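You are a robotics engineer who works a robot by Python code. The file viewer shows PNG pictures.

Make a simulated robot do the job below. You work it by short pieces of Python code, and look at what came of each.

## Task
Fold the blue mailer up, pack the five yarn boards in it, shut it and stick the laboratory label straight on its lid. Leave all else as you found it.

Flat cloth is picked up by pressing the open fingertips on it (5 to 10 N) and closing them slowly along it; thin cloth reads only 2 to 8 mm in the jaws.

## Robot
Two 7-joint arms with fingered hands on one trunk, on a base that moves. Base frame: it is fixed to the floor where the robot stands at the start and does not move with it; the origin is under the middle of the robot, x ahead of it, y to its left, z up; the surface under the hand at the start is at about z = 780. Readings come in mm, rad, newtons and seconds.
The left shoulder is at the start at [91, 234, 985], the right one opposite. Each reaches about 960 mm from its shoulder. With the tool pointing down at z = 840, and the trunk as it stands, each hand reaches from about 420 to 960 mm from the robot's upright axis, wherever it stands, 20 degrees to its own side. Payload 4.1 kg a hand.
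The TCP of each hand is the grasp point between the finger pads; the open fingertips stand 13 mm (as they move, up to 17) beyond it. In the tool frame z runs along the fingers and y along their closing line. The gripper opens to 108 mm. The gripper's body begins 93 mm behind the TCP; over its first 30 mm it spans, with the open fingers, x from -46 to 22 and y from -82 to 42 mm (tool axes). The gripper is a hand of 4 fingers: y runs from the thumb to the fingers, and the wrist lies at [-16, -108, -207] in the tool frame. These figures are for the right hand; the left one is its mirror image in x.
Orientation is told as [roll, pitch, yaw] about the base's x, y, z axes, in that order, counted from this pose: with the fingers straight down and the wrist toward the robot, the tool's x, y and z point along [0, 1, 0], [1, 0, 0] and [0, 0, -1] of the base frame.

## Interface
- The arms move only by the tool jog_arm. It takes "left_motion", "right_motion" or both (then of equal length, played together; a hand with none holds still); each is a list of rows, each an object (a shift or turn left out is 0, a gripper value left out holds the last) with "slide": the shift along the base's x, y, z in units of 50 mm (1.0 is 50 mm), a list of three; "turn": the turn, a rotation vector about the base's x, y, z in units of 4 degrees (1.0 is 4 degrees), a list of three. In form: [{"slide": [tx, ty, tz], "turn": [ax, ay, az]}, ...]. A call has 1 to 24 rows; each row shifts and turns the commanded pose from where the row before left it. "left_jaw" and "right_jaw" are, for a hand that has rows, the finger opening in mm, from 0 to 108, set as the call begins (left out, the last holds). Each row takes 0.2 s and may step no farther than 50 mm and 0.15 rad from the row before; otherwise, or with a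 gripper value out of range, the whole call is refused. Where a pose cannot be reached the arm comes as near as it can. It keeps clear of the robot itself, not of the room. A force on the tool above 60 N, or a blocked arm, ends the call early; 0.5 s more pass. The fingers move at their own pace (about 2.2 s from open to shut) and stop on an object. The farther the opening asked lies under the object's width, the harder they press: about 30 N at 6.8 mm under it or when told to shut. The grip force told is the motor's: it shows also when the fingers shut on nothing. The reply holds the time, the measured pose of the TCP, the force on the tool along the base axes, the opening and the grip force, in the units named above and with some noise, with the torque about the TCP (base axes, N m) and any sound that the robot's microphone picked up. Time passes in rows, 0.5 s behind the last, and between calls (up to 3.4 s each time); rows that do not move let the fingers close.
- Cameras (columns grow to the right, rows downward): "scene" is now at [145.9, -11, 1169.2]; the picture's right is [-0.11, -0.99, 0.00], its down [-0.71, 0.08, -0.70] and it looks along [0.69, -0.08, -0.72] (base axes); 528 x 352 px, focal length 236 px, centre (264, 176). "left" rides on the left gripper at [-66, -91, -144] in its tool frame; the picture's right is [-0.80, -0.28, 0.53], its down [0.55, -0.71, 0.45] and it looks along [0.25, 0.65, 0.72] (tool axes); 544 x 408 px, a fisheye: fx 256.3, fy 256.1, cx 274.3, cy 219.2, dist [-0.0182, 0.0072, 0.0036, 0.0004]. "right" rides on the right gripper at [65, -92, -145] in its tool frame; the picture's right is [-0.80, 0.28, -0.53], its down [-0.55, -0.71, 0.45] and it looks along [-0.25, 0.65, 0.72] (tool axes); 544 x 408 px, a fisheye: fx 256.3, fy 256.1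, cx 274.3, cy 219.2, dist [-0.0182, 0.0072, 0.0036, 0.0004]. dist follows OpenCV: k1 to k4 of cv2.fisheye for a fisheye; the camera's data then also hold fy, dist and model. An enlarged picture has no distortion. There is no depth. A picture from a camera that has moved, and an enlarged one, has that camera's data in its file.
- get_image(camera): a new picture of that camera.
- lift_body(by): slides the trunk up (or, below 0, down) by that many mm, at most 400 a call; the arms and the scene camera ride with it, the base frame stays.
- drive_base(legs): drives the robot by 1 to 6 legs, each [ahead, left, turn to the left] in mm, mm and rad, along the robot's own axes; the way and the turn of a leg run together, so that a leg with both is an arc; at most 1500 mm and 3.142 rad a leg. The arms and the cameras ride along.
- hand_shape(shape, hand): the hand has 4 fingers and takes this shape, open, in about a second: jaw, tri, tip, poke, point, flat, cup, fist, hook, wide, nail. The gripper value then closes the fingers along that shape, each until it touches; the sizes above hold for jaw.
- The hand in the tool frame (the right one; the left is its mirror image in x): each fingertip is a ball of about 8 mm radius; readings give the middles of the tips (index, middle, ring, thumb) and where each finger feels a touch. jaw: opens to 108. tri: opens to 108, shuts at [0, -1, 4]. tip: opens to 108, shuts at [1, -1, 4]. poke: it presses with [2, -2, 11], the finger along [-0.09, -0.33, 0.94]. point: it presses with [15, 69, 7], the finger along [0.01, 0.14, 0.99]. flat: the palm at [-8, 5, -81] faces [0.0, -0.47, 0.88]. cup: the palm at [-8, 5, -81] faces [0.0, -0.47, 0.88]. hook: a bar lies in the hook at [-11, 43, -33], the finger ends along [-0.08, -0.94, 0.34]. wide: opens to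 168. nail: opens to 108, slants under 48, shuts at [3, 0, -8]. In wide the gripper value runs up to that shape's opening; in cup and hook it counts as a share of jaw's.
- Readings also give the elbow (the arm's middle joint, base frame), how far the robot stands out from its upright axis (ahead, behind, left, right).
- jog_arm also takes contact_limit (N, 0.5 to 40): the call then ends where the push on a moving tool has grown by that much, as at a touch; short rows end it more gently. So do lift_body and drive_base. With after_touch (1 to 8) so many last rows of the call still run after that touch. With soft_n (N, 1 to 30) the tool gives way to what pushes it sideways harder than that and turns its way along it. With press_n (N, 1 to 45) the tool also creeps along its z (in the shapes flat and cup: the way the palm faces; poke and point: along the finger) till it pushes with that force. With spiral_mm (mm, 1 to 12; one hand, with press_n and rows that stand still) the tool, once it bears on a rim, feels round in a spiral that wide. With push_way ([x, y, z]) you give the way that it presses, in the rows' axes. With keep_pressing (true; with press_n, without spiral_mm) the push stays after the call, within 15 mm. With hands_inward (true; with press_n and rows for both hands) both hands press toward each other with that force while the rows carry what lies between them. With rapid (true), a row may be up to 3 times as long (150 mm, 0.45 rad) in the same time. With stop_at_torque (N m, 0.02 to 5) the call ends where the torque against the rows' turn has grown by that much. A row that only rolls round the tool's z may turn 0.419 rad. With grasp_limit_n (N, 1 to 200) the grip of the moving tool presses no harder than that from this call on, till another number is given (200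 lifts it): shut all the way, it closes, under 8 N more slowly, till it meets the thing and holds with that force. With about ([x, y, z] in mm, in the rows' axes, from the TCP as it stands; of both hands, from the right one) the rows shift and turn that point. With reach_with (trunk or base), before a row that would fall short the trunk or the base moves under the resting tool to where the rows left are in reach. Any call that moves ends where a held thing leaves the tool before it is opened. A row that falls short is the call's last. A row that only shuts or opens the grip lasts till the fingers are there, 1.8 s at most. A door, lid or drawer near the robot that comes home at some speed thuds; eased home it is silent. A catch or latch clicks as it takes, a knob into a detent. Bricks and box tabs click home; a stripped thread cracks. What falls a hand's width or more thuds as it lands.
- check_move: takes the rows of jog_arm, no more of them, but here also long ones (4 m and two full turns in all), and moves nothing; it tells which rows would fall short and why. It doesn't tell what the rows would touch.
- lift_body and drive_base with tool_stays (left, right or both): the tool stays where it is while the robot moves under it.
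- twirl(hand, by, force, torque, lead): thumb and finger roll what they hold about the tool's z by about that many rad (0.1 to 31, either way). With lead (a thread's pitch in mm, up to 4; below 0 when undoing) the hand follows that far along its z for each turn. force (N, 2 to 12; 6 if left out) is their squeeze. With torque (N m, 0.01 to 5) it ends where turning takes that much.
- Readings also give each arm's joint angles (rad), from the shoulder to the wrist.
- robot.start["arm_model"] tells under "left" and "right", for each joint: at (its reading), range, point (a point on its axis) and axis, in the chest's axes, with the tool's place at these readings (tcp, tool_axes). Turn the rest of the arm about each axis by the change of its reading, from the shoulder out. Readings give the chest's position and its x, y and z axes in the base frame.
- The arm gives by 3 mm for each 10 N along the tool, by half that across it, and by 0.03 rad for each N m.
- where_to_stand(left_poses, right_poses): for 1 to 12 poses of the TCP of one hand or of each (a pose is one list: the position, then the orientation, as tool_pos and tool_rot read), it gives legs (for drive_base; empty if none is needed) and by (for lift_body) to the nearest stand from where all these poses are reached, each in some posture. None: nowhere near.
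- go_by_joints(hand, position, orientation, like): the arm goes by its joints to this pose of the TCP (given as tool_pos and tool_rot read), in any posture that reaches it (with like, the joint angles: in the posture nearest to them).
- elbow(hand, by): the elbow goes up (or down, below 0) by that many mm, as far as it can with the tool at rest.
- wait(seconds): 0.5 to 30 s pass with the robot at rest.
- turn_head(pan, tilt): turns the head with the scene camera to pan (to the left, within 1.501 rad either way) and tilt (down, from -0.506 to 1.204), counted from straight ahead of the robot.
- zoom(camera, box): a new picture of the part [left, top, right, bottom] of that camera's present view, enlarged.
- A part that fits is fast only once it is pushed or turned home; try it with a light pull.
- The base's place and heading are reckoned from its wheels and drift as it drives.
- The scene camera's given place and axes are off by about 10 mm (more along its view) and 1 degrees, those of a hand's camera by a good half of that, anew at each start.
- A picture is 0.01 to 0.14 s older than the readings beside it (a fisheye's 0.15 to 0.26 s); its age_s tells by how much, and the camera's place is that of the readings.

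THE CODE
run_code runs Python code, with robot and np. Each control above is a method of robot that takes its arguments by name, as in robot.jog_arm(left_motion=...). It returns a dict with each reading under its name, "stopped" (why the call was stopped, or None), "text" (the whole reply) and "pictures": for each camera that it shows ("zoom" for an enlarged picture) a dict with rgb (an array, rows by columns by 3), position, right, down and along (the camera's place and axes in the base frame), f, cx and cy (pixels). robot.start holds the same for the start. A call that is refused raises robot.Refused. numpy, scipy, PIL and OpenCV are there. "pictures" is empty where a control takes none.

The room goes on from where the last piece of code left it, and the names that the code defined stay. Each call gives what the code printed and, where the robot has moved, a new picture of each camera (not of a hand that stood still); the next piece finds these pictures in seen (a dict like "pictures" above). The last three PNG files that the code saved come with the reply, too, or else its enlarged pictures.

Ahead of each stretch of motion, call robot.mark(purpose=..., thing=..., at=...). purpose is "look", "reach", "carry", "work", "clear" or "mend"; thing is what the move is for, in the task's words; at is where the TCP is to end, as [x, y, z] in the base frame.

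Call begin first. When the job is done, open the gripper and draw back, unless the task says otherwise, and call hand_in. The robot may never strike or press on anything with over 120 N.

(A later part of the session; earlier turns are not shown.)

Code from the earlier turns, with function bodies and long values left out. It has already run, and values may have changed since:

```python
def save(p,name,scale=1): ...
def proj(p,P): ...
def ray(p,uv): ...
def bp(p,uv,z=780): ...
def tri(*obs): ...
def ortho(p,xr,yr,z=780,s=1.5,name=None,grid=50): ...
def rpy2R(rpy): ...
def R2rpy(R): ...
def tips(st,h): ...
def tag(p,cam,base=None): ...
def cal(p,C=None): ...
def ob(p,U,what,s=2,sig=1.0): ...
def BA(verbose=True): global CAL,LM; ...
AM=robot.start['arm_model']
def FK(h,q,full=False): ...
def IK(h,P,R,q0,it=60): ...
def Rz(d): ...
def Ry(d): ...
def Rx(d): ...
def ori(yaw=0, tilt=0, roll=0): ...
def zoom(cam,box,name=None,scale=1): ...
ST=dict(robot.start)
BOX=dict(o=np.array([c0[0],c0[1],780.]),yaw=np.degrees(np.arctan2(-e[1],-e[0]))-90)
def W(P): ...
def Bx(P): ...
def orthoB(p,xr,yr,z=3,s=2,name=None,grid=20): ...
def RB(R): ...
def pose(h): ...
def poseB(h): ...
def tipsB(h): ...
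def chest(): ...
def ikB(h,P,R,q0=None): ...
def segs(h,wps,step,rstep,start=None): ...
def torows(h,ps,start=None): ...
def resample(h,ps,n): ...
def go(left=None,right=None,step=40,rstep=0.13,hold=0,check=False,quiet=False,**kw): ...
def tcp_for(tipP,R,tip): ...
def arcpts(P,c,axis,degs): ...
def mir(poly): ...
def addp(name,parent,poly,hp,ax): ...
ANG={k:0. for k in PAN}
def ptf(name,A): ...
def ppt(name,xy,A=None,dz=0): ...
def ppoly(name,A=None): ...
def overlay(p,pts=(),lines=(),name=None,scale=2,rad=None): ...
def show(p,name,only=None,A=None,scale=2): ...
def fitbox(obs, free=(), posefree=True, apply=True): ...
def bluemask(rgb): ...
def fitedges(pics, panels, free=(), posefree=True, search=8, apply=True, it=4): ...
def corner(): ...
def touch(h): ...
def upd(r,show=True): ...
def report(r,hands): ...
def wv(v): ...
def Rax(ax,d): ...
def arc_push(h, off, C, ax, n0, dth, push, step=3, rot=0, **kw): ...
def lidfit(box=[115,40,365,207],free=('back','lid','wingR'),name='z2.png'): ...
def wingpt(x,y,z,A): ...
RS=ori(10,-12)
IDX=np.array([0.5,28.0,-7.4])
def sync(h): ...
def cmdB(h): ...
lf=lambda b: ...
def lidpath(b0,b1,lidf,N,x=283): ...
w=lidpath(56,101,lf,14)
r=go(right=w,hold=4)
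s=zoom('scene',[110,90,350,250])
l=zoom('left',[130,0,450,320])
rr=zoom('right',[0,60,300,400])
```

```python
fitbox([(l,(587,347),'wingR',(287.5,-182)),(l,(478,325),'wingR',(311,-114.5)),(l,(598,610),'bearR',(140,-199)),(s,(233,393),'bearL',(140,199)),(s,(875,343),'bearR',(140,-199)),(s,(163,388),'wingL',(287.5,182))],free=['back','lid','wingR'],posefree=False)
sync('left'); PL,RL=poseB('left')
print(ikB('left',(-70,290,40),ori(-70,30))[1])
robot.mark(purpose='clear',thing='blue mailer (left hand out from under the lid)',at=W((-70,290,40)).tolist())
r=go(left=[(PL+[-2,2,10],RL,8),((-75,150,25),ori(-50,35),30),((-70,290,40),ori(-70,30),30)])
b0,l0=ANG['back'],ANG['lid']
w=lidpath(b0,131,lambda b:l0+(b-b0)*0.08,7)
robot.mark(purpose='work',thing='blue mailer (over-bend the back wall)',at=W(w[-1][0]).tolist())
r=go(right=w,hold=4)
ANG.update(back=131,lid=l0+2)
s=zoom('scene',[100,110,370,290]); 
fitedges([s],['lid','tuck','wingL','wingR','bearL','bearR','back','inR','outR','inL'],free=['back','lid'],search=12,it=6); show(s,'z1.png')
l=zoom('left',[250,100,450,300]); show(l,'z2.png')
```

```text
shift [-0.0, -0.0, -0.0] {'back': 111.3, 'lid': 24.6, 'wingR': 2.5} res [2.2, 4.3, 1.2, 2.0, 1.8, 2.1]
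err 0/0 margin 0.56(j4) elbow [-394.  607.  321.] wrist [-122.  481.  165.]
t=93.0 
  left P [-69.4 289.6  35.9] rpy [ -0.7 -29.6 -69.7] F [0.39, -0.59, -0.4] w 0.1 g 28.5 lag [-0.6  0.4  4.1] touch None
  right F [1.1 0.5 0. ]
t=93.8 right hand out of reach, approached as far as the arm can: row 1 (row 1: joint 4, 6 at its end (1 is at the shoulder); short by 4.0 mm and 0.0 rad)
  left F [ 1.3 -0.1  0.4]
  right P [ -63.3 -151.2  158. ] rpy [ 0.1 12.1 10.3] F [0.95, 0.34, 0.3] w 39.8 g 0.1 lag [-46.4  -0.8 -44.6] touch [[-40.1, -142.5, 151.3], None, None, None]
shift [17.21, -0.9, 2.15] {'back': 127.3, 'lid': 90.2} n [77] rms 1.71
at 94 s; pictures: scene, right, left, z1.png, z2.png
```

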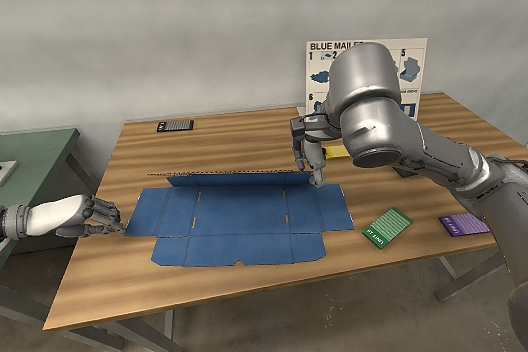

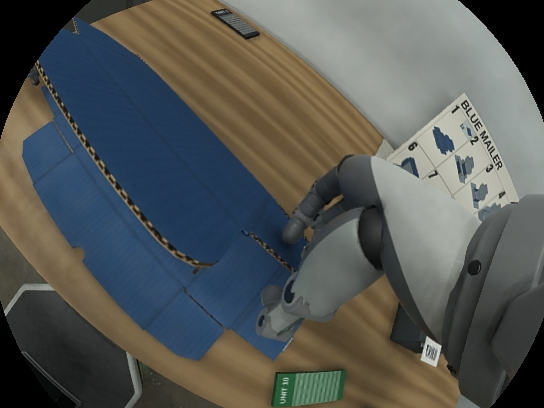

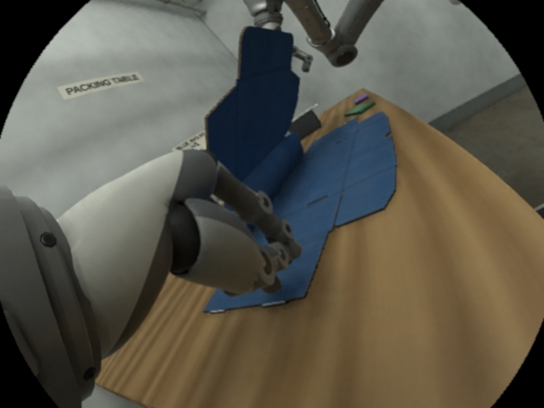

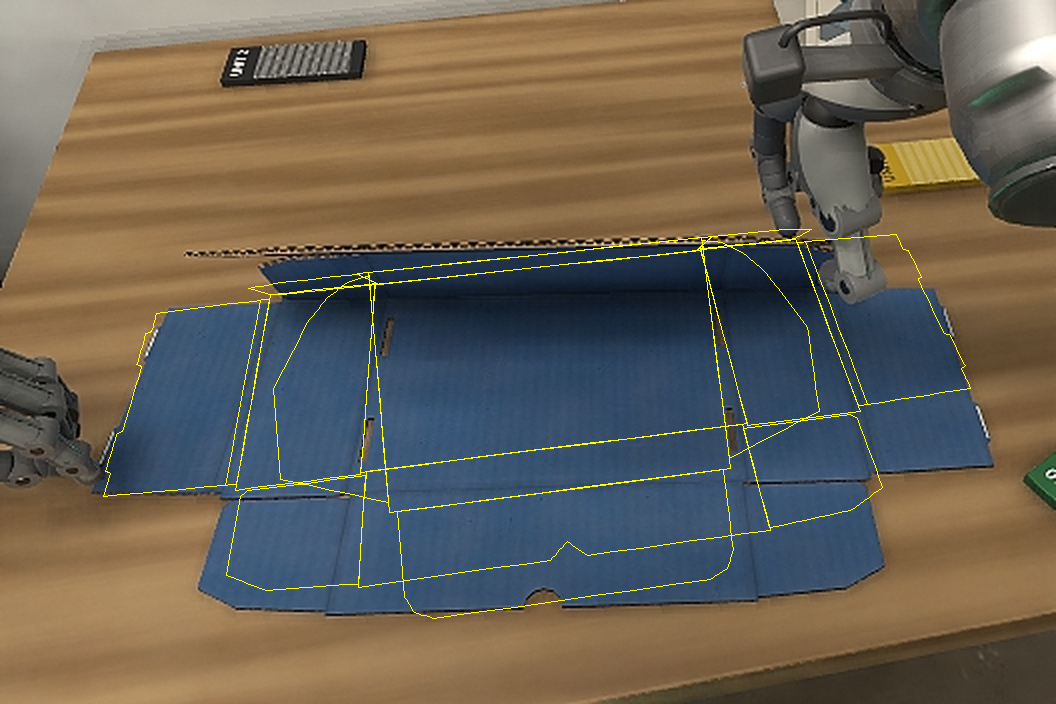

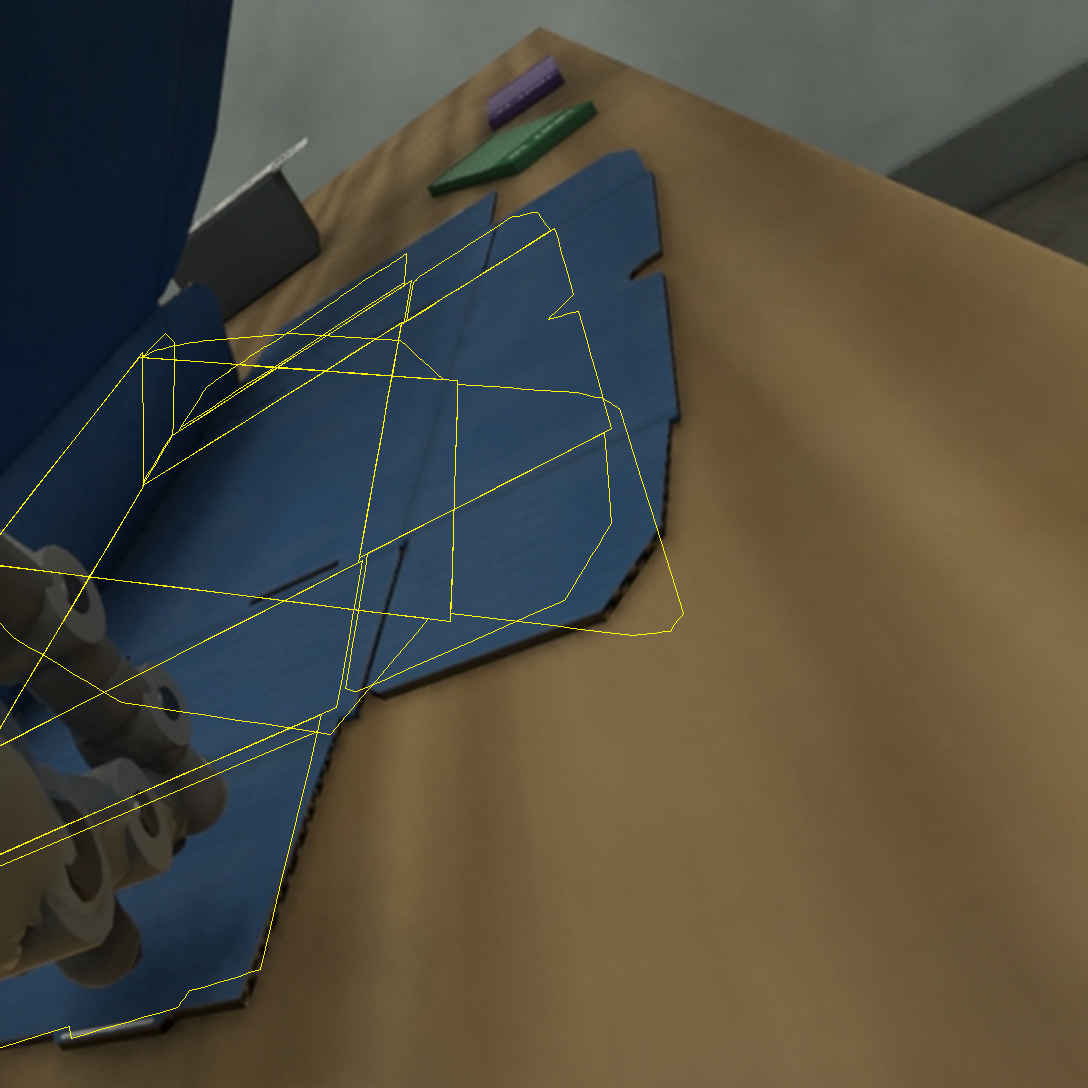

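```python
ANG.update(back=108,lid=26,wingR=3)
fitbox([(s,(327,613),'front',(-158.3,122.3)),(s,(757,597),'front',(-158.3,-122.3)),(s,(993,465),'inR',(-75.7,-283)),(s,(933,289),'inR',(75.7,-283)),(s,(156,313),'inL',(75.7,283)),
 (s,(259,264),'bearL',(140,199)),(s,(184,255),'wingL',(287.5,182)),(l,(212,288),'bearR',(140,-199))],free=['back','lid'])
show(s,'z1.png')
_go=go
def go(left=None,right=None,**kw):
    r=_go(left=left,right=right,**kw)
    if r is not None and 'out of reach' in r['text']:
        for h in ('left','right'):
            if (h+' hand out of reach') in r['text']: sync(h)
        print('!!! fell short')
    return r
sync('right'); sync('left')
print(BOX,poseB('right')[0],ST['right_joint angles'],Bx(ST['right_elbow']),Bx(chest()[0]))
P,R=poseB('right'); Rw,tw=ptf('wingR',ANG); print('ball on wing',Rw.T@(P+R@IDX-tw))
for R1 in (ori(12,-12),ori(12,-25),ori(35,-12),ori(50,-5),ori(12,0,-20),ori(12,-12,25),ori(12,-12,-25)):
    A=dict(ANG); A['back']=132; A['lid']=28
    P1=tcp_for(wingpt(280,-146,-9,A),R1,IDX); print(np.degrees(R2rpy(R1)),P1,ikB('right',P1,R1)[1])
```

```text
shift [-28.44, -0.12, -6.29] {'back': 107.2, 'lid': 27.4} res [0.9, 1.3, 0.6, 0.6, 7.9, 1.2, 0.3, 3.5]
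{'o': array([589.2, 217.3, 780. ]), 'yaw': np.float64(-29.334198652455303)} [ -41.1 -152.5  158. ] [0.902, 0.824, -0.593, 2.519, 1.131, -2.007, 1.325] [-127.1 -473.3  198.6] [-530.8  -43.4  319.8]
ball on wing [ 268.4 -144.4   -7.1]
[-0. 12. 12.] [-110.  -152.9  106.4] err 96/15 margin 0.02(j4) elbow [-148. -534.  295.] wrist [ -86. -197.  320.]
[ 0. 25. 12.] [-109.6 -152.8  112.9] err 38/6 margin 0.02(j4) elbow [-130. -516.  350.] wrist [ -82. -176.  347.]
[ 0. 12. 35.] [-105.2 -163.4  106.4] err 78/12 margin 0.02(j4) elbow [-178. -554.  257.] wrist [ -81. -231.  320.]
[ 0.  5. 50.] [ -99.8 -168.6  102.8] err 78/12 margin 0.02(j4) elbow [-220. -572.  207.] wrist [ -83. -272.  302.]
[-20.   0.  12.] [-108.6 -155.2  101. ] err 120/19 margin 0.02(j4) elbow [ -83. -439.  390.] wrist [-123. -116.  287.]
[25. 12. 12.] [-110.6 -149.8  106.8] err 94/13 margin 0.02(j4) elbow [-252. -576.  171.] wrist [ -90. -295.  281.]
[-25.  12.  12.] [-109.2 -155.9  107.2] err 76/12 margin 0.02(j4) elbow [ -84. -401.  463.] wrist [-121.  -89.  324.]
at 94 s; pictures: z1.png
```

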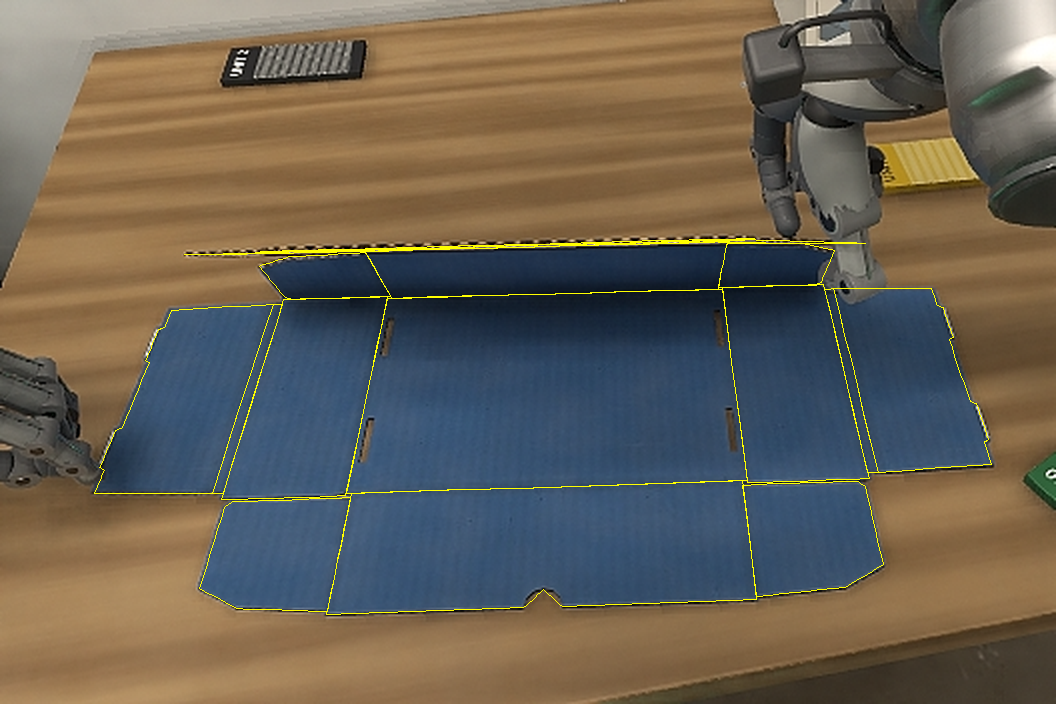

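```python
def ikB(h,P,R,q0=None,base=(0,0,0)):
    cp,cR=chest(); cp=cp+cR@np.array(base,float)
    q,ep,er=IK(h,cR.T@(W(P)-cp),cR.T@RB(R),ST[h+'_joint angles'] if q0 is None else q0)
    rg=np.array(AM[h]['range']); mg=np.minimum(q-rg[:,0],rg[:,1]-q)
    pts=FK(h,q,True)[3]@cR.T+cp
    return q,'err %.0f/%.0f margin %.2f(j%d) elbow %s wrist %s'%(ep,er,mg.min(),mg.argmin()+1,Bx(pts[3]).round(),Bx(pts[5]).round())
T=[('right',(-110,-153,106),ori(12,-12)),('right',(150,-153,180),ori(12,-12)),('right',(-140,-40,5),ori(45,10)),('right',(-140,-40,5),ori(0,10)),('right',(-20,-40,60),ori(20,20)),('right',(0,-265,5),ori(45,10)),('right',(0,-265,5),ori(90,10)),('right',(0,-100,160),ori(90,20)),
('right',(0,-120,35),ori(90,0)),('right',(95,-170,45),ori(90,40)),('left',(20,60,12),ori(-90,25)),('left',(0,265,5),ori(-45,10)),('left',(0,120,35),ori(-90,0)),('left',(95,170,45),ori(-90,40))]
for b in [(-80,0,0),(-130,0,0)]:
    print(b)
    for h,P,R in T: print('  ',h,P,np.degrees(R2rpy(R)),ikB(h,P,R,base=b)[1])
```

```text
(-80, 0, 0)
   right (-110, -153, 106) [-0. 12. 12.] err 0/0 margin 0.02(j4) elbow [-209. -522.  318.] wrist [-168. -182.  331.]
   right (150, -153, 180) [-0. 12. 12.] err 0/0 margin 0.57(j6) elbow [-147. -419.  334.] wrist [  92. -182.  405.]
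   right (-140, -40, 5) [  0. -10.  45.] err 0/0 margin 0.09(j4) elbow [-274. -475.   93.] wrist [-229. -152.  190.]
   right (-140, -40, 5) [  0. -10.   0.] err 7/2 margin 0.02(j6) elbow [-225. -373.   85.] wrist [-283.  -56.  190.]
   right (-20, -40, 60) [ -0. -20.  20.] err 0/0 margin 0.30(j4) elbow [-231. -430.  109.] wrist [-177. -114.  217.]
   right (0, -265, 5) [  0. -10.  45.] err 0/0 margin 0.39(j4) elbow [-357. -589.  157.] wrist [ -89. -377.  190.]
   right (0, -265, 5) [  0. -10.  90.] err 0/0 margin 0.75(j6) elbow [-293. -556.  170.] wrist [  16. -408.  190.]
   right (0, -100, 160) [  0. -20.  90.] err 0/0 margin 0.61(j4) elbow [-218. -489.  188.] wrist [  16. -272.  317.]
   right (0, -120, 35) [ 0.  0. 90.] err 0/0 margin 0.64(j4) elbow [-210. -484.  197.] wrist [  16. -228.  242.]
   right (95, -170, 45) [  0. -40.  90.] err 0/0 margin 0.61(j6) elbow [-228. -437.  117.] wrist [ 111. -386.  134.]
   left (20, 60, 12) [ -0. -25. -90.] err 0/0 margin 1.10(j3) elbow [-245.  410.  236.] wrist [ 36. 246. 154.]
   left (0, 265, 5) [  0. -10. -45.] err 0/0 margin 0.73(j3) elbow [-347.  521.  350.] wrist [-89. 377. 190.]
   left (0, 120, 35) [  0.   0. -90.] err 0/0 margin 0.95(j3) elbow [-240.  425.  328.] wrist [ 16. 228. 242.]
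   left (95, 170, 45) [ -0. -40. -90.] err 0/0 margin 0.40(j4) elbow [-216.  345.  209.] wrist [111. 386. 134.]
(-130, 0, 0)
   right (-110, -153, 106) [-0. 12. 12.] err 0/0 margin 0.18(j4) elbow [-250. -515.  310.] wrist [-168. -182.  331.]
   right (150, -153, 180) [-0. 12. 12.] err 0/0 margin 0.58(j6) elbow [-181. -376.  327.] wrist [  92. -182.  405.]
   right (-140, -40, 5) [  0. -10.  45.] err 0/0 margin 0.22(j4) elbow [-310. -470.  101.] wrist [-229. -152.  190.]
   right (-140, -40, 5) [  0. -10.   0.] err 0/0 margin 0.12(j6) elbow [-262. -383.  103.] wrist [-282.  -56.  190.]
   right (-20, -40, 60) [ -0. -20.  20.] err 0/0 margin 0.44(j4) elbow [-268. -425.  118.] wrist [-177. -114.  217.]
   right (0, -265, 5) [  0. -10.  45.] err 0/0 margin 0.54(j4) elbow [-370. -572.  156.] wrist [ -89. -377.  190.]
   right (0, -265, 5) [  0. -10.  90.] err 0/0 margin 0.70(j6) elbow [-305. -529.  175.] wrist [  16. -408.  190.]
   right (0, -100, 160) [  0. -20.  90.] err 0/0 margin 0.75(j6) elbow [-244. -464.  198.] wrist [  16. -272.  317.]
   right (0, -120, 35) [ 0.  0. 90.] err 0/0 margin 0.77(j6) elbow [-238. -457.  203.] wrist [  16. -228.  242.]
   right (95, -170, 45) [  0. -40.  90.] err 0/0 margin 0.52(j6) elbow [-231. -397.  160.] wrist [ 111. -386.  134.]
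   left (20, 60, 12) [ -0. -25. -90.] err 0/0 margin 0.89(j4) elbow [-269.  362.  230.] wrist [ 36. 246. 154.]
   left (0, 265, 5) [  0. -10. -45.] err 0/0 margin 0.79(j3) elbow [-368.  497.  333.] wrist [-89. 377. 190.]
   left (0, 120, 35) [  0.   0. -90.] err 0/0 margin 0.97(j3) elbow [-268.  388.  314.] wrist [ 16. 228. 242.]
   left (95, 170, 45) [ -0. -40. -90.] err 75/15 margin 0.02(j3) elbow [-239.  304.  251.] wrist [ 82. 377. 151.]
at 94 s; pictures: none, as the robot has not moved
```

```python
robot.mark(purpose='work',thing='blue mailer (over-bend the back wall)',at=W((-115,-153,100)).tolist())
r=upd(robot.drive_base(legs=[[-130,0,0]],tool_stays='both'),False)
sync('right'); sync('left'); report(r,['left','right']); print(ST['right_joint angles'],ST['robot x, y, heading'])
s=zoom('scene',[110,90,370,263])
fitedges([s],['front','fearL','fearR','inR','outR','inL','outL'],search=10,it=5)
fitedges([s],['lid','tuck','wingL','wingR','bearL','bearR','back'],free=['back','lid'],posefree=False,search=5,it=3,apply=False); show(s,'z1.png')
```

```text
t=97.8 
  left P [-78.8 286.4  36.1] rpy [ -0.7 -29.6 -65.5] F [0.2, -0.35, 0.0] w 0.1 g 29.8 lag [0. 0. 0.] touch None
  right P [ -40.7 -152.7  157.7] rpy [-0.1 12.1 14.6] F [0.2, -0.35, 0.4] w 40.5 g 0.1 lag [0. 0. 0.] touch [[-16.9, -142.8, 151.2], None, None, None]
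[1.005, 0.77, -0.661, 2.091, 1.023, -1.838, 1.031] [-18.0, 490.6, -0.425]
shift [-6.29, -1.05, -2.88] {} n [93] rms 0.87
shift [-0.0, -0.0, -0.0] {'back': 105.0, 'lid': 29.2} n [20] rms 1.05
at 98 s; pictures: scene, z1.png
```

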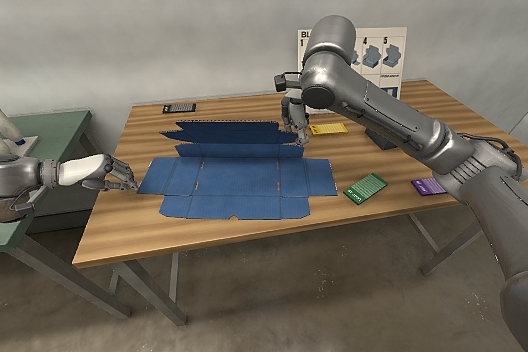

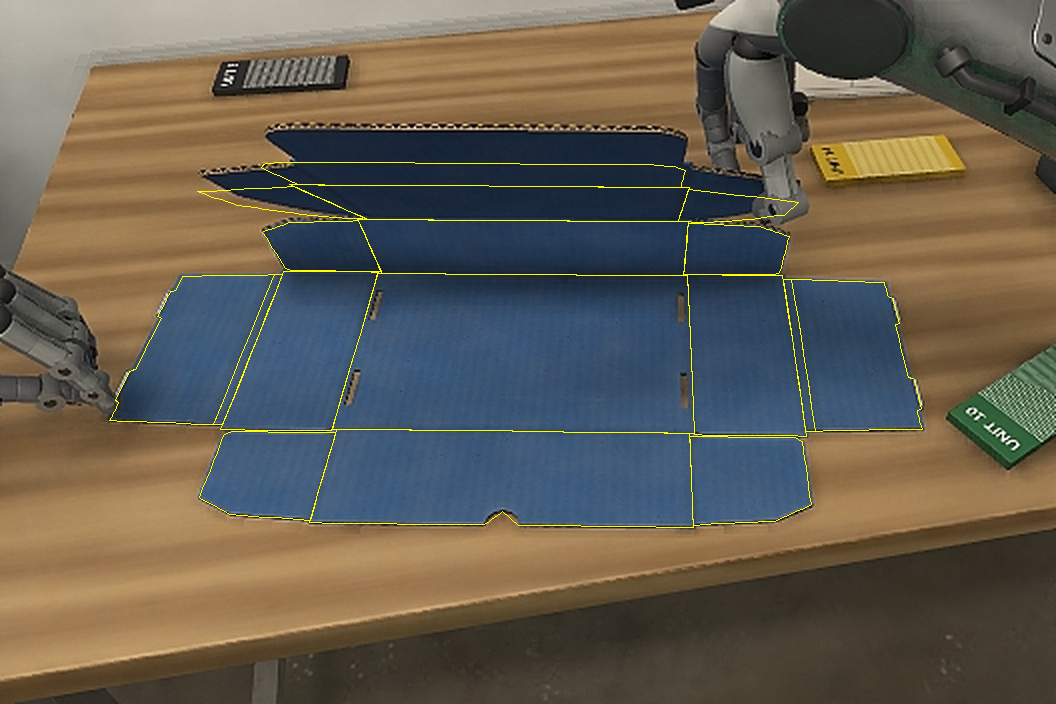

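```python
fitbox([(s,(201,173),'wingL',(287.5,182)),(s,(262,229),'bearL',(140,199)),(s,(789,235),'bearR',(140,-199)),(s,(294,161),'lid',(317.8,114.5)),(s,(690,164),'lid',(317.8,-114.5))],free=['back','lid'],posefree=False)
RH=ori(-80,25)
robot.mark(purpose='mend',thing='blue mailer (hold its side panel against sliding)',at=W((-15,240,12)).tolist())
r=go(left=[((-15,240,24),RH,18),((-15,240,18),RH,6)])
r=go(left=[(poseB('left')[0],None)],hold=8,press_n=15,push_way=[0,0,-1],keep_pressing=True)
P,R=poseB('right'); Rw,tw=ptf('wingR',ANG); bl=Rw.T@(P+R@IDX-tw); print('ball on wing',bl)
RS=R; b0,l0=ANG['back'],ANG['lid']; w=[]
for u in np.linspace(0,1,11)[1:]:
    A=dict(ANG); A['back']=b0+(131-b0)*u; A['lid']=l0+(28-l0)*u
    w.append((tcp_for(wingpt(bl[0]+(272-bl[0])*u,bl[1],-9,A),RS,IDX),RS))
robot.mark(purpose='work',thing='blue mailer (over-bend the back wall)',at=W(w[-1][0]).tolist())
go(right=w,check=True)
r=go(right=w,hold=4)
ANG.update(back=131,lid=28)
s=zoom('scene',[110,90,370,263]); show(s,'z1.png')
l=zoom('left',[200,40,440,280]); show(l,'z2.png')
```

```text
shift [0.0, -0.0, -0.0] {'back': 104.7, 'lid': 26.1} res [1.1, 0.8, 0.7, 1.4, 0.2]
t=100.4 
  left P [-15.2 240.7  20.3] rpy [  0.1 -24.8 -80.3] F [0.52, -1.21, 0.0] w 0.1 g 29.4 lag [ 0.2 -0.7 -2.3] touch None
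  right F [-0.1 -0.9  1. ]
t=102.8 
  left P [-15.6 240.1  11. ] rpy [  0.6 -24.9 -80.4] F [-2.04, -1.82, 12.97] w 0.1 g 29.4 lag [ 0.4 -0.4 -3.5] touch [None, [-7.7, 250.1, 2.3], None, None]
  right F [ 0.8 -0.3  0.3]
ball on wing [ 261.4 -143.4   -8. ]
10 rows: every row is in reach
right fingertips at the last pose, as now bent (base frame): [[445.0, 137.0, 890.0], [420.0, 132.0, 938.0], [414.0, 116.0, 948.0], [391.0, 149.0, 902.0]]
t=106.1 
  left F [-3.2 -1.9 14.9]
  right P [-101.1 -153.3  108.4] rpy [ 0.1 12.1 17.4] F [0.25, -0.21, 0.6] w 39.3 g 0.1 lag [ 1.2  0.3 -1.9] touch [[-78.5, -141.8, 101.6], None, None, None]
at 106 s; pictures: scene, right, left, z1.png, z2.png
```

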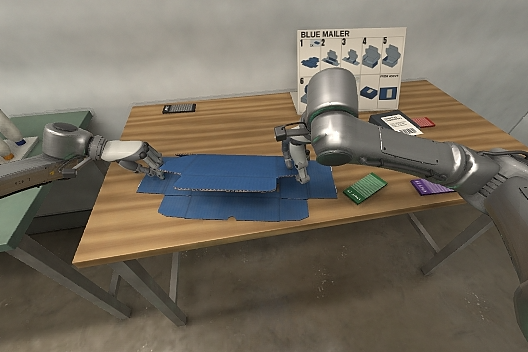

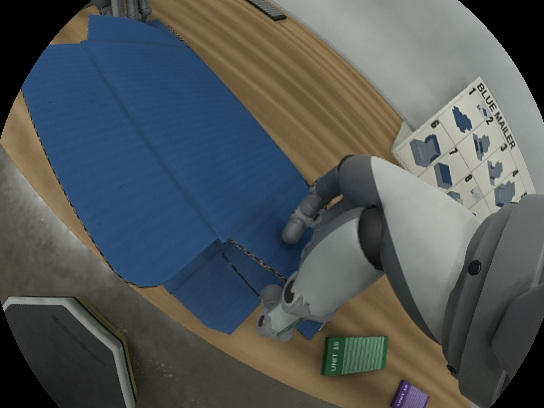

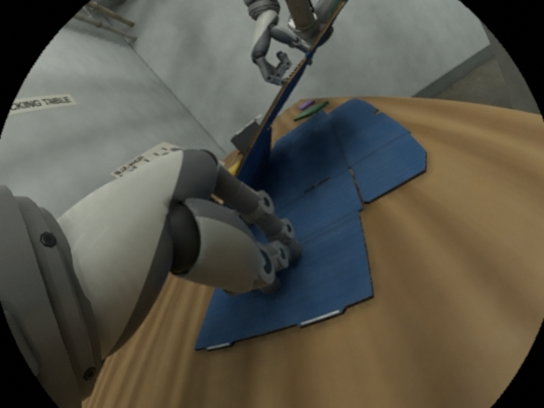

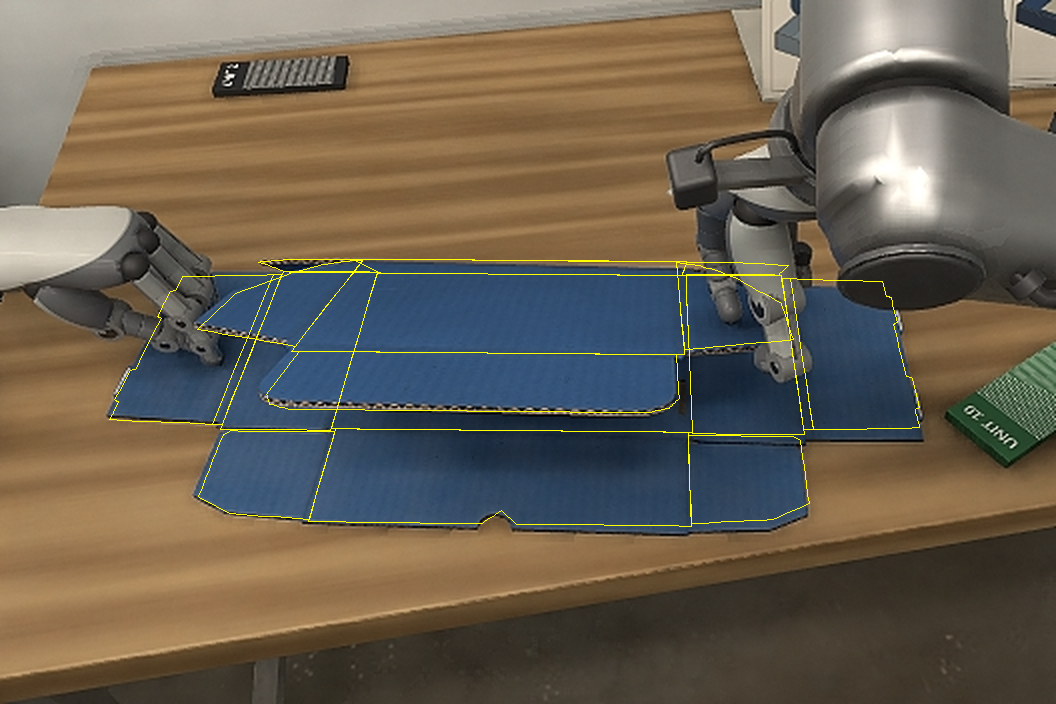

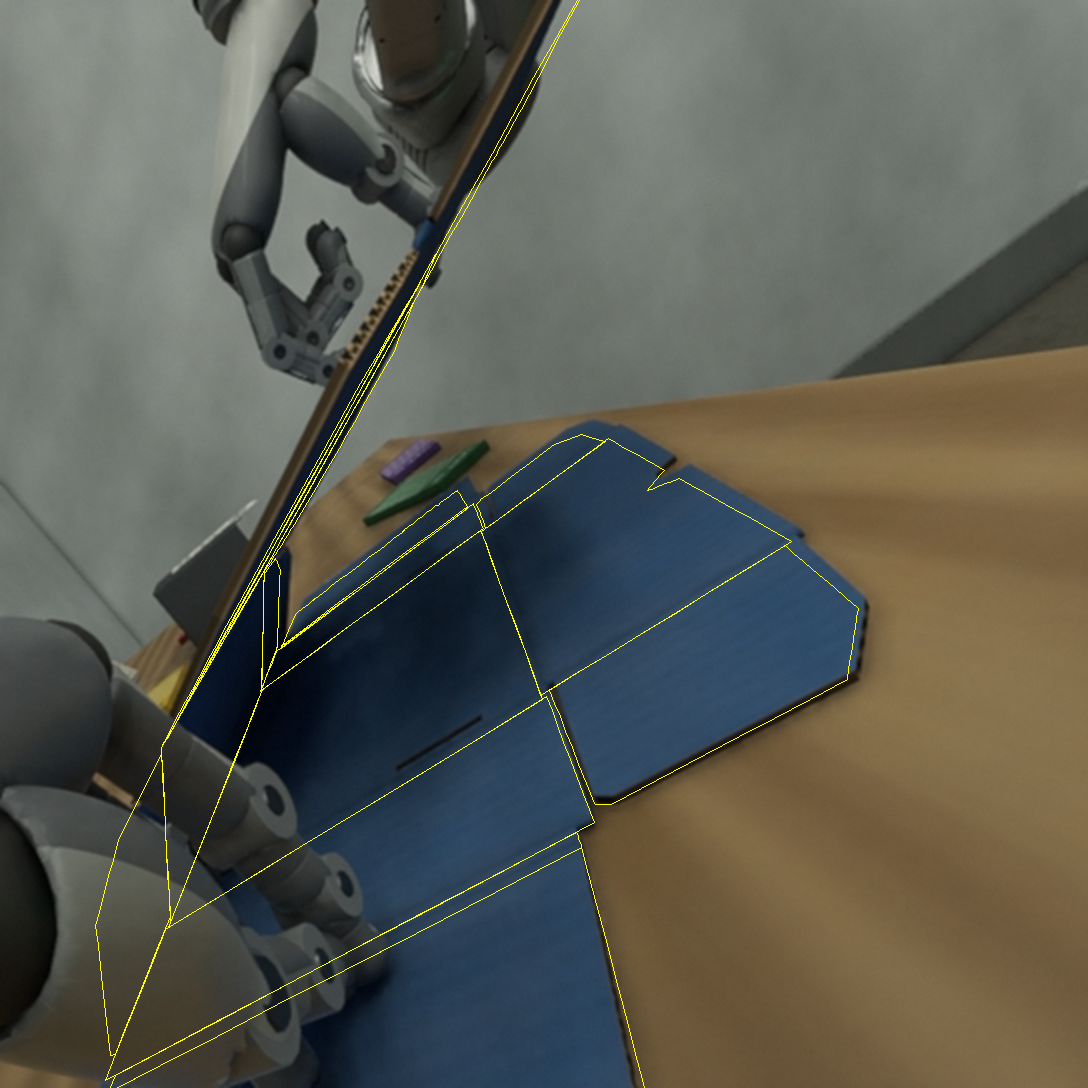

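```python
fitedges([s],['front','fearL','fearR','inR','inL'],search=8,it=5)
fitedges([s],['tuck','wingL','bearL','back'],free=['back','lid'],posefree=False,search=4,it=3,apply=False)
sync('right'); P,RS=poseB('right')
def lp(cfg):
    w=[]
    for b,l_,x in cfg:
        A=dict(ANG); A['back']=b; A['lid']=l_; w.append((tcp_for(wingpt(x,-144,-9,A),RS,IDX),RS,14))
    return w
r=go(right=lp([(135,27,272),(140,27,272)]),hold=4)
s0=zoom('scene',[110,90,370,263])
robot.mark(purpose='clear',thing='blue mailer (let the back wall spring up)',at=W(lp([(70,8,285)])[0][0]).tolist())
cfg=[(b,np.interp(b,[70,90,140],[8,12,27]),np.interp(b,[70,140],[285,272])) for b in np.arange(135,69,-5)]
r=go(right=lp(cfg),hold=2)
ANG.update(back=85,lid=12,wingR=0)
s=zoom('scene',[110,50,370,223])
fitedges([s],['lid','tuck','wingL','wingR','bearL','bearR','back'],free=['back','lid'],posefree=False,search=15,it=6); show(s,'z1.png')
```

```text
shift [-4.05, -0.87, -1.52] {} n [74] rms 0.60
shift [0.0, -0.0, 0.0] {'back': 131.0, 'lid': 15.7} n [47] rms 1.27
t=108.2 
  left F [-2.7 -2.3 14.9]
  right P [-113.6 -154.    83.6] rpy [ 0.1 12.1 18.9] F [0.81, -0.19, 1.33] w 39.9 g 0.0 lag [-0.1 -0.3 -0.6] touch [[-92.0, -142.5, 78.5], None, None, None]
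t=115.2 
  left F [ 0.  -2.  14.8]
  right P [ 115.1 -153.8  193.3] rpy [ 0.1 12.1 18.9] F [0.1, -0.19, -0.13] w 39.1 g 0.0 lag [-0.9 -0.5  2.2] touch None
shift [0.0, 0.0, 0.0] {'back': 71.9, 'lid': 21.2} n [35] rms 0.39
at 115 s; pictures: scene, right, z1.png
```

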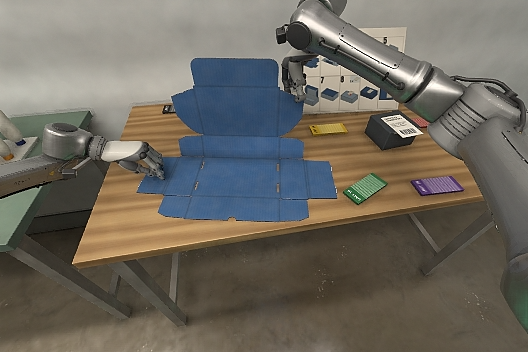

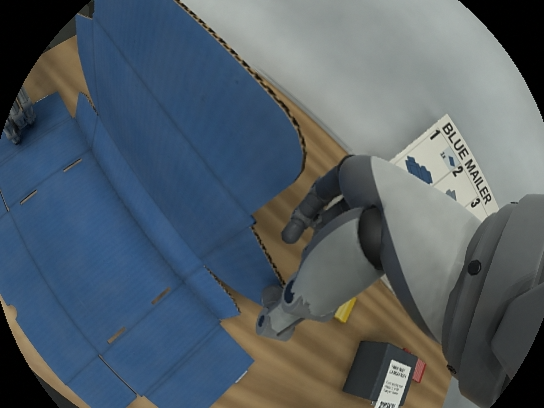

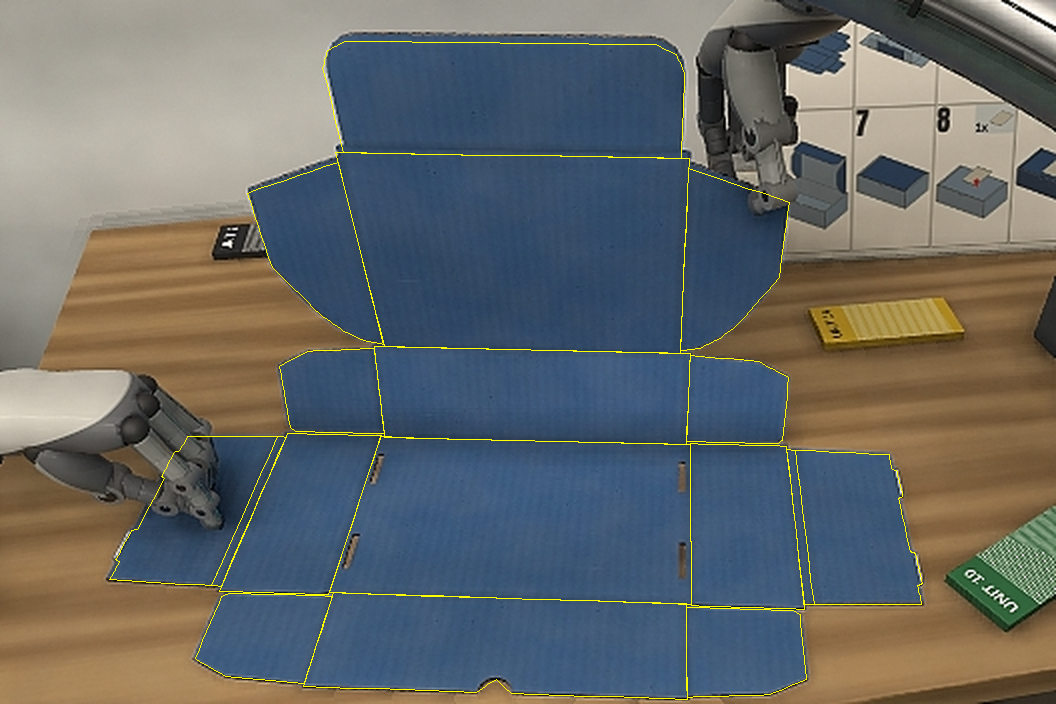

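```python
rr=zoom('right',[20,0,330,400]); l=zoom('left',[120,0,440,300])
fitedges([s],['front','fearL','fearR','inR','inL'],search=8,it=5)
fitedges([s,rr],['lid','tuck','wingL','wingR','bearL','bearR','back'],free=['back','lid','tuck'],posefree=False,search=12,it=6)
show(s,'z1.png'); show(rr,'z2.png'); show(l,'z3.png'); print(BOX)
```

```text
shift [0.12, -0.01, 0.1] {} n [68] rms 0.62
shift [-0.0, 0.0, 0.0] {'back': 70.4, 'lid': 30.6, 'tuck': 6.8} n [36, 36] rms 1.43
{'o': array([579.4, 220.8, 780. ]), 'yaw': np.float64(-33.624956875541685)}
at 115 s; pictures: z1.png, z2.png, z3.png
```

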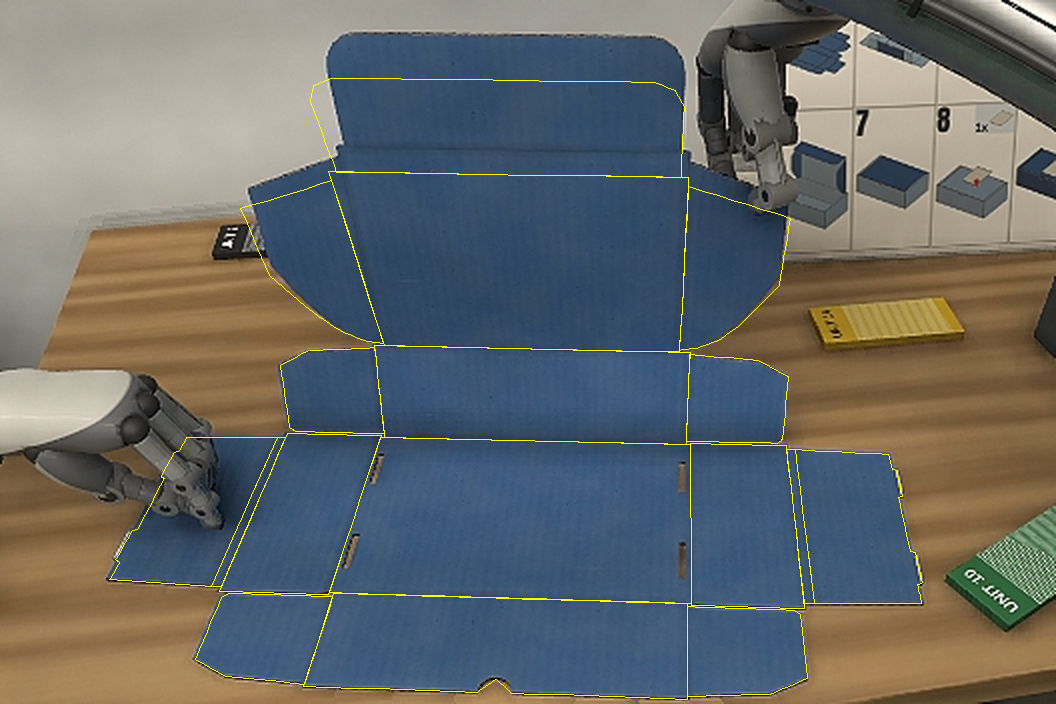

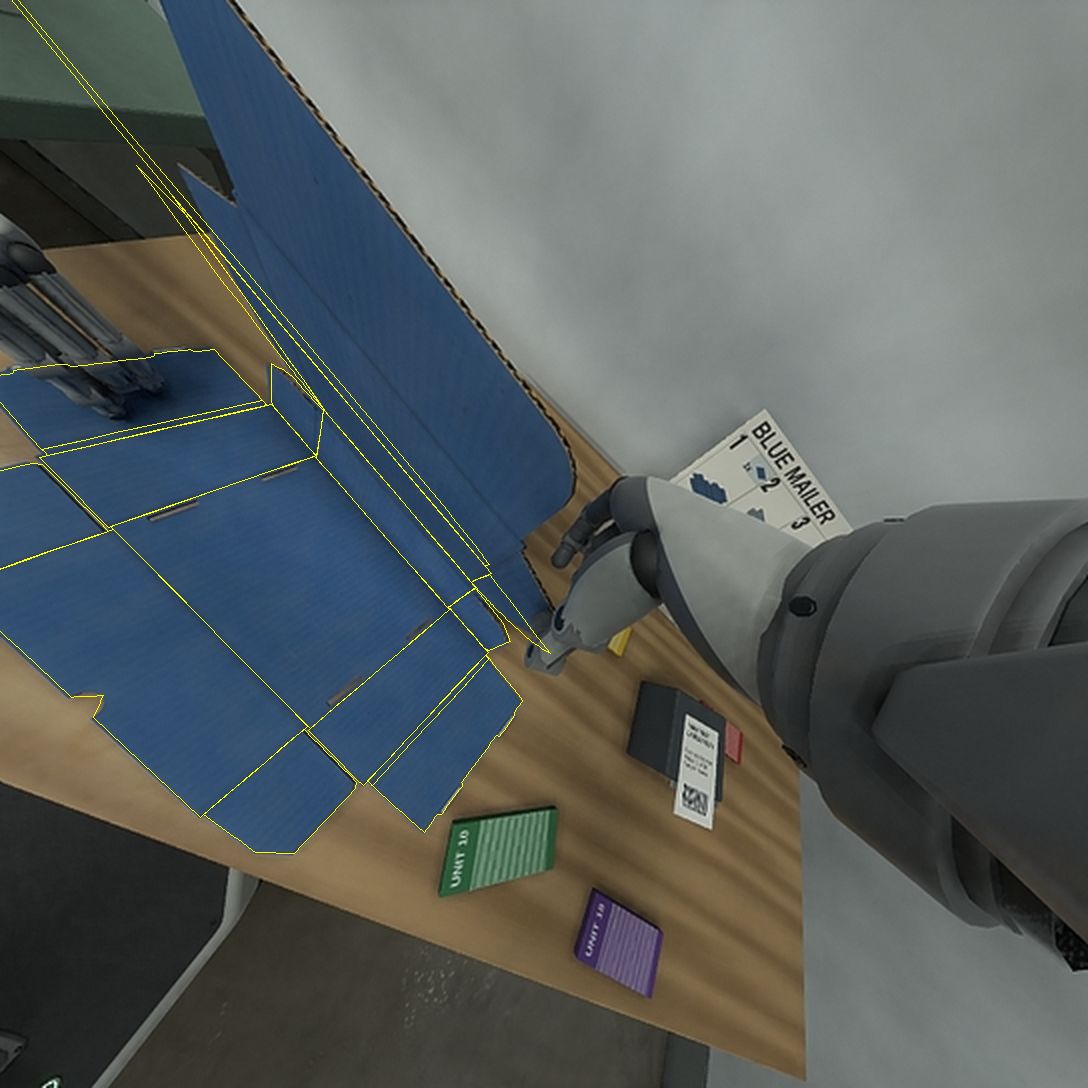

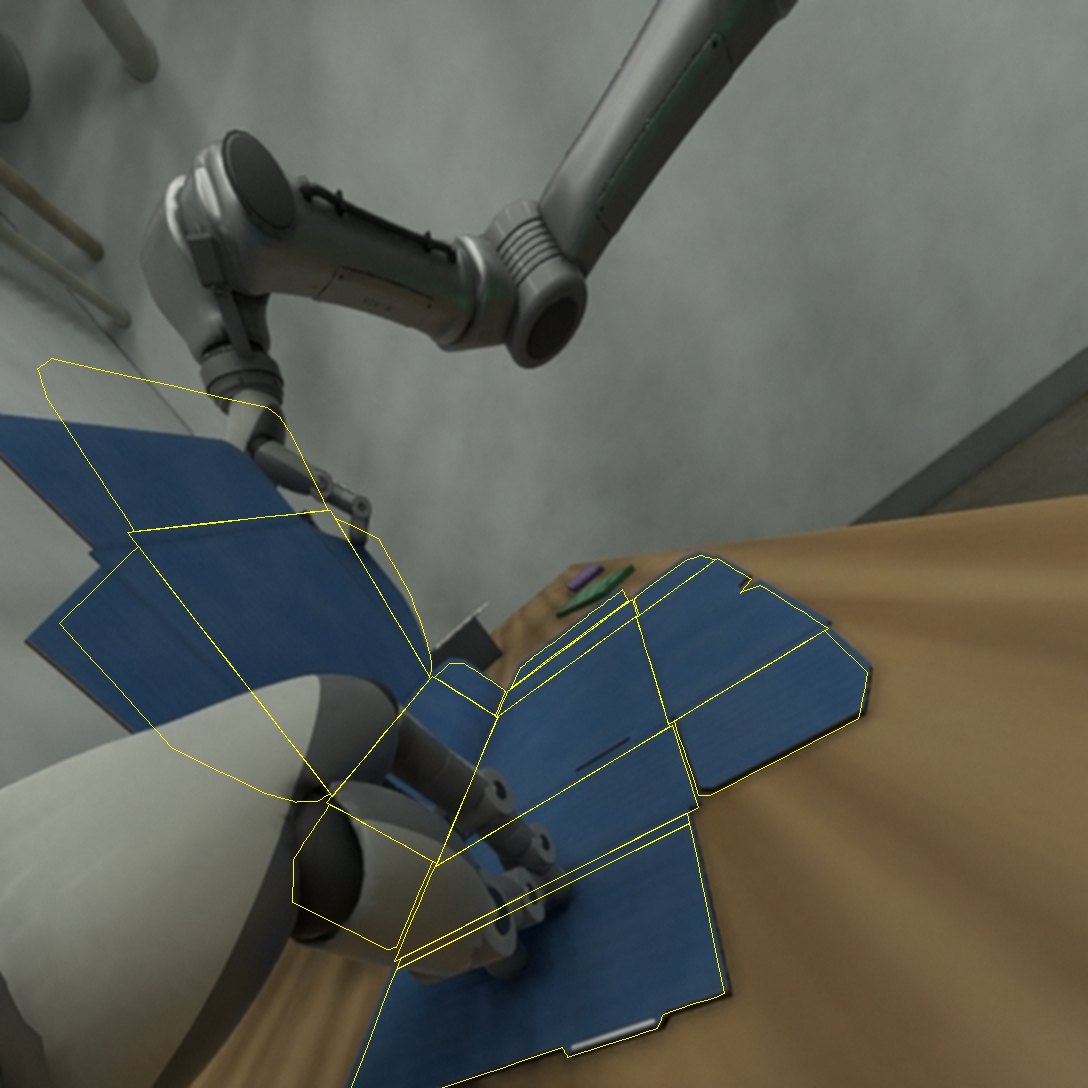

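```python
ANG.update(back=71,lid=18,tuck=0)
fitbox([(rr,(178,163),'wingL',(287.5,182)),(rr,(232,204),'lid',(317.8,114.5)),(rr,(522,541),'lid',(317.8,-114.5)),(l,(27,641),'wingL',(287.5,182)),(l,(88,552),'lid',(317.8,114.5)),(s,(249,188),'wingL',(287.5,182)),
  (rr,(271,364),'bearL',(140,199)),(rr,(510,641),'bearR',(140,-199)),(s,(280,366),'bearL',(140,199)),(s,(789,377),'bearR',(140,-199))],free=['back','lid'],posefree=False)
import inspect
def bluemask(rgb):
    a=rgb.astype(np.float32); m=(a[...,2]-a[...,0])/(a.sum(-1)+20)
    return np.where(m<0.03,np.minimum(m,-0.1),m)*1.0 if False else np.clip(m-0.0,-0.02,0.2)*1.6-0.11
r=upd(robot.wait(seconds=5),False)
s=zoom('scene',[110,50,370,223])
fitedges([s],['lid','tuck','wingL','wingR','bearL','bearR','back'],free=['back','lid'],posefree=False,search=5,it=4,apply=False); show(s,'z1.png')
```

```text
shift [0.0, 0.0, 0.0] {'back': 73.3, 'lid': 17.7} res [0.2, 6.7, 2.7, 3.9, 6.0, 1.3, 1.7, 1.4, 0.7, 0.6]
shift [0.0, 0.0, 0.0] {'back': 72.6, 'lid': 18.0} n [75] rms 0.38
at 120 s; pictures: scene, z1.png
```

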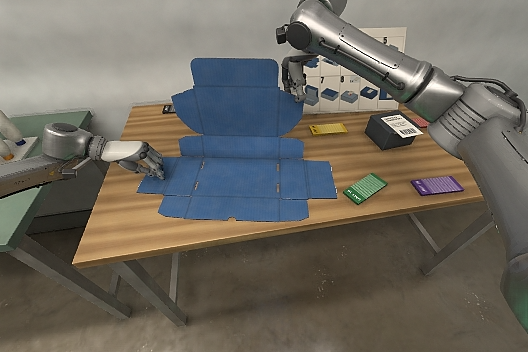

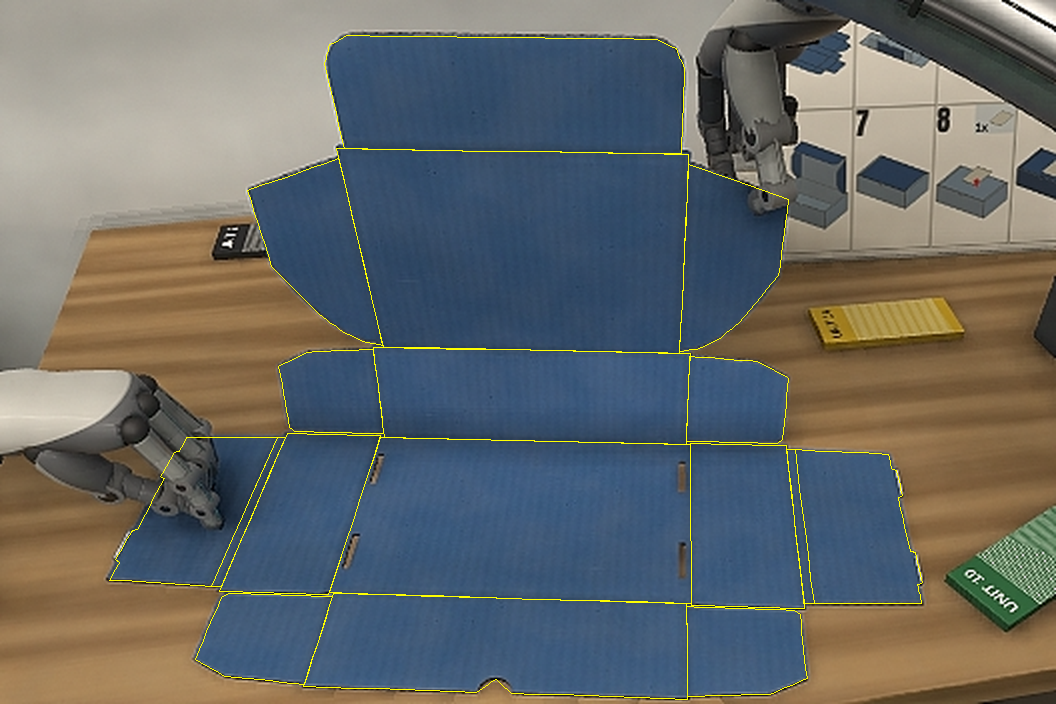

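```python
ANG.update(back=72.6,lid=18.0)
e=zoom('scene',[60,150,480,290],'z1.png',2)
ec=cal(e); m=e['rgb'].astype(float)
sync('right'); P,RS=poseB('right')
def lp(cfg,R=None):
    w=[]
    for b,l_,x,y in cfg:
        A=dict(ANG); A['back']=b; A['lid']=l_; A['wingR']=0; w.append((tcp_for(wingpt(x,y,-9,A),RS,IDX),RS,20))
    return w
cfg=[(b,np.interp(b,[73,100,140,158,166],[18,23,28,27,18.5]),np.interp(b,[73,140],[284,270]),np.interp(b,[145,158],[-144,-102])) for b in [75,80,85,90,95,100,105,110,115,120,125,130,135,140,145,149,153,158,162,166]]
w=lp(cfg); print(w[-1][0],ikB('right',*w[-1][:2])[1]); go(right=w,check=True)
orthoB(e,(-300,100),(-480,400),z=0.5,s=1.3,name='z2.png',grid=50);
```

```text
[-132.3 -111.8   19.6] err 0/0 margin 0.17(j4) elbow [-187. -490.  245.] wrist [-186. -147.  245.]
22 rows: every row is in reach
right fingertips at the last pose, as now bent (base frame): [[434.0, 195.0, 802.0], [411.0, 190.0, 851.0], [405.0, 174.0, 861.0], [382.0, 207.0, 815.0]]
at 120 s; pictures: scene, z1.png, z2.png
```

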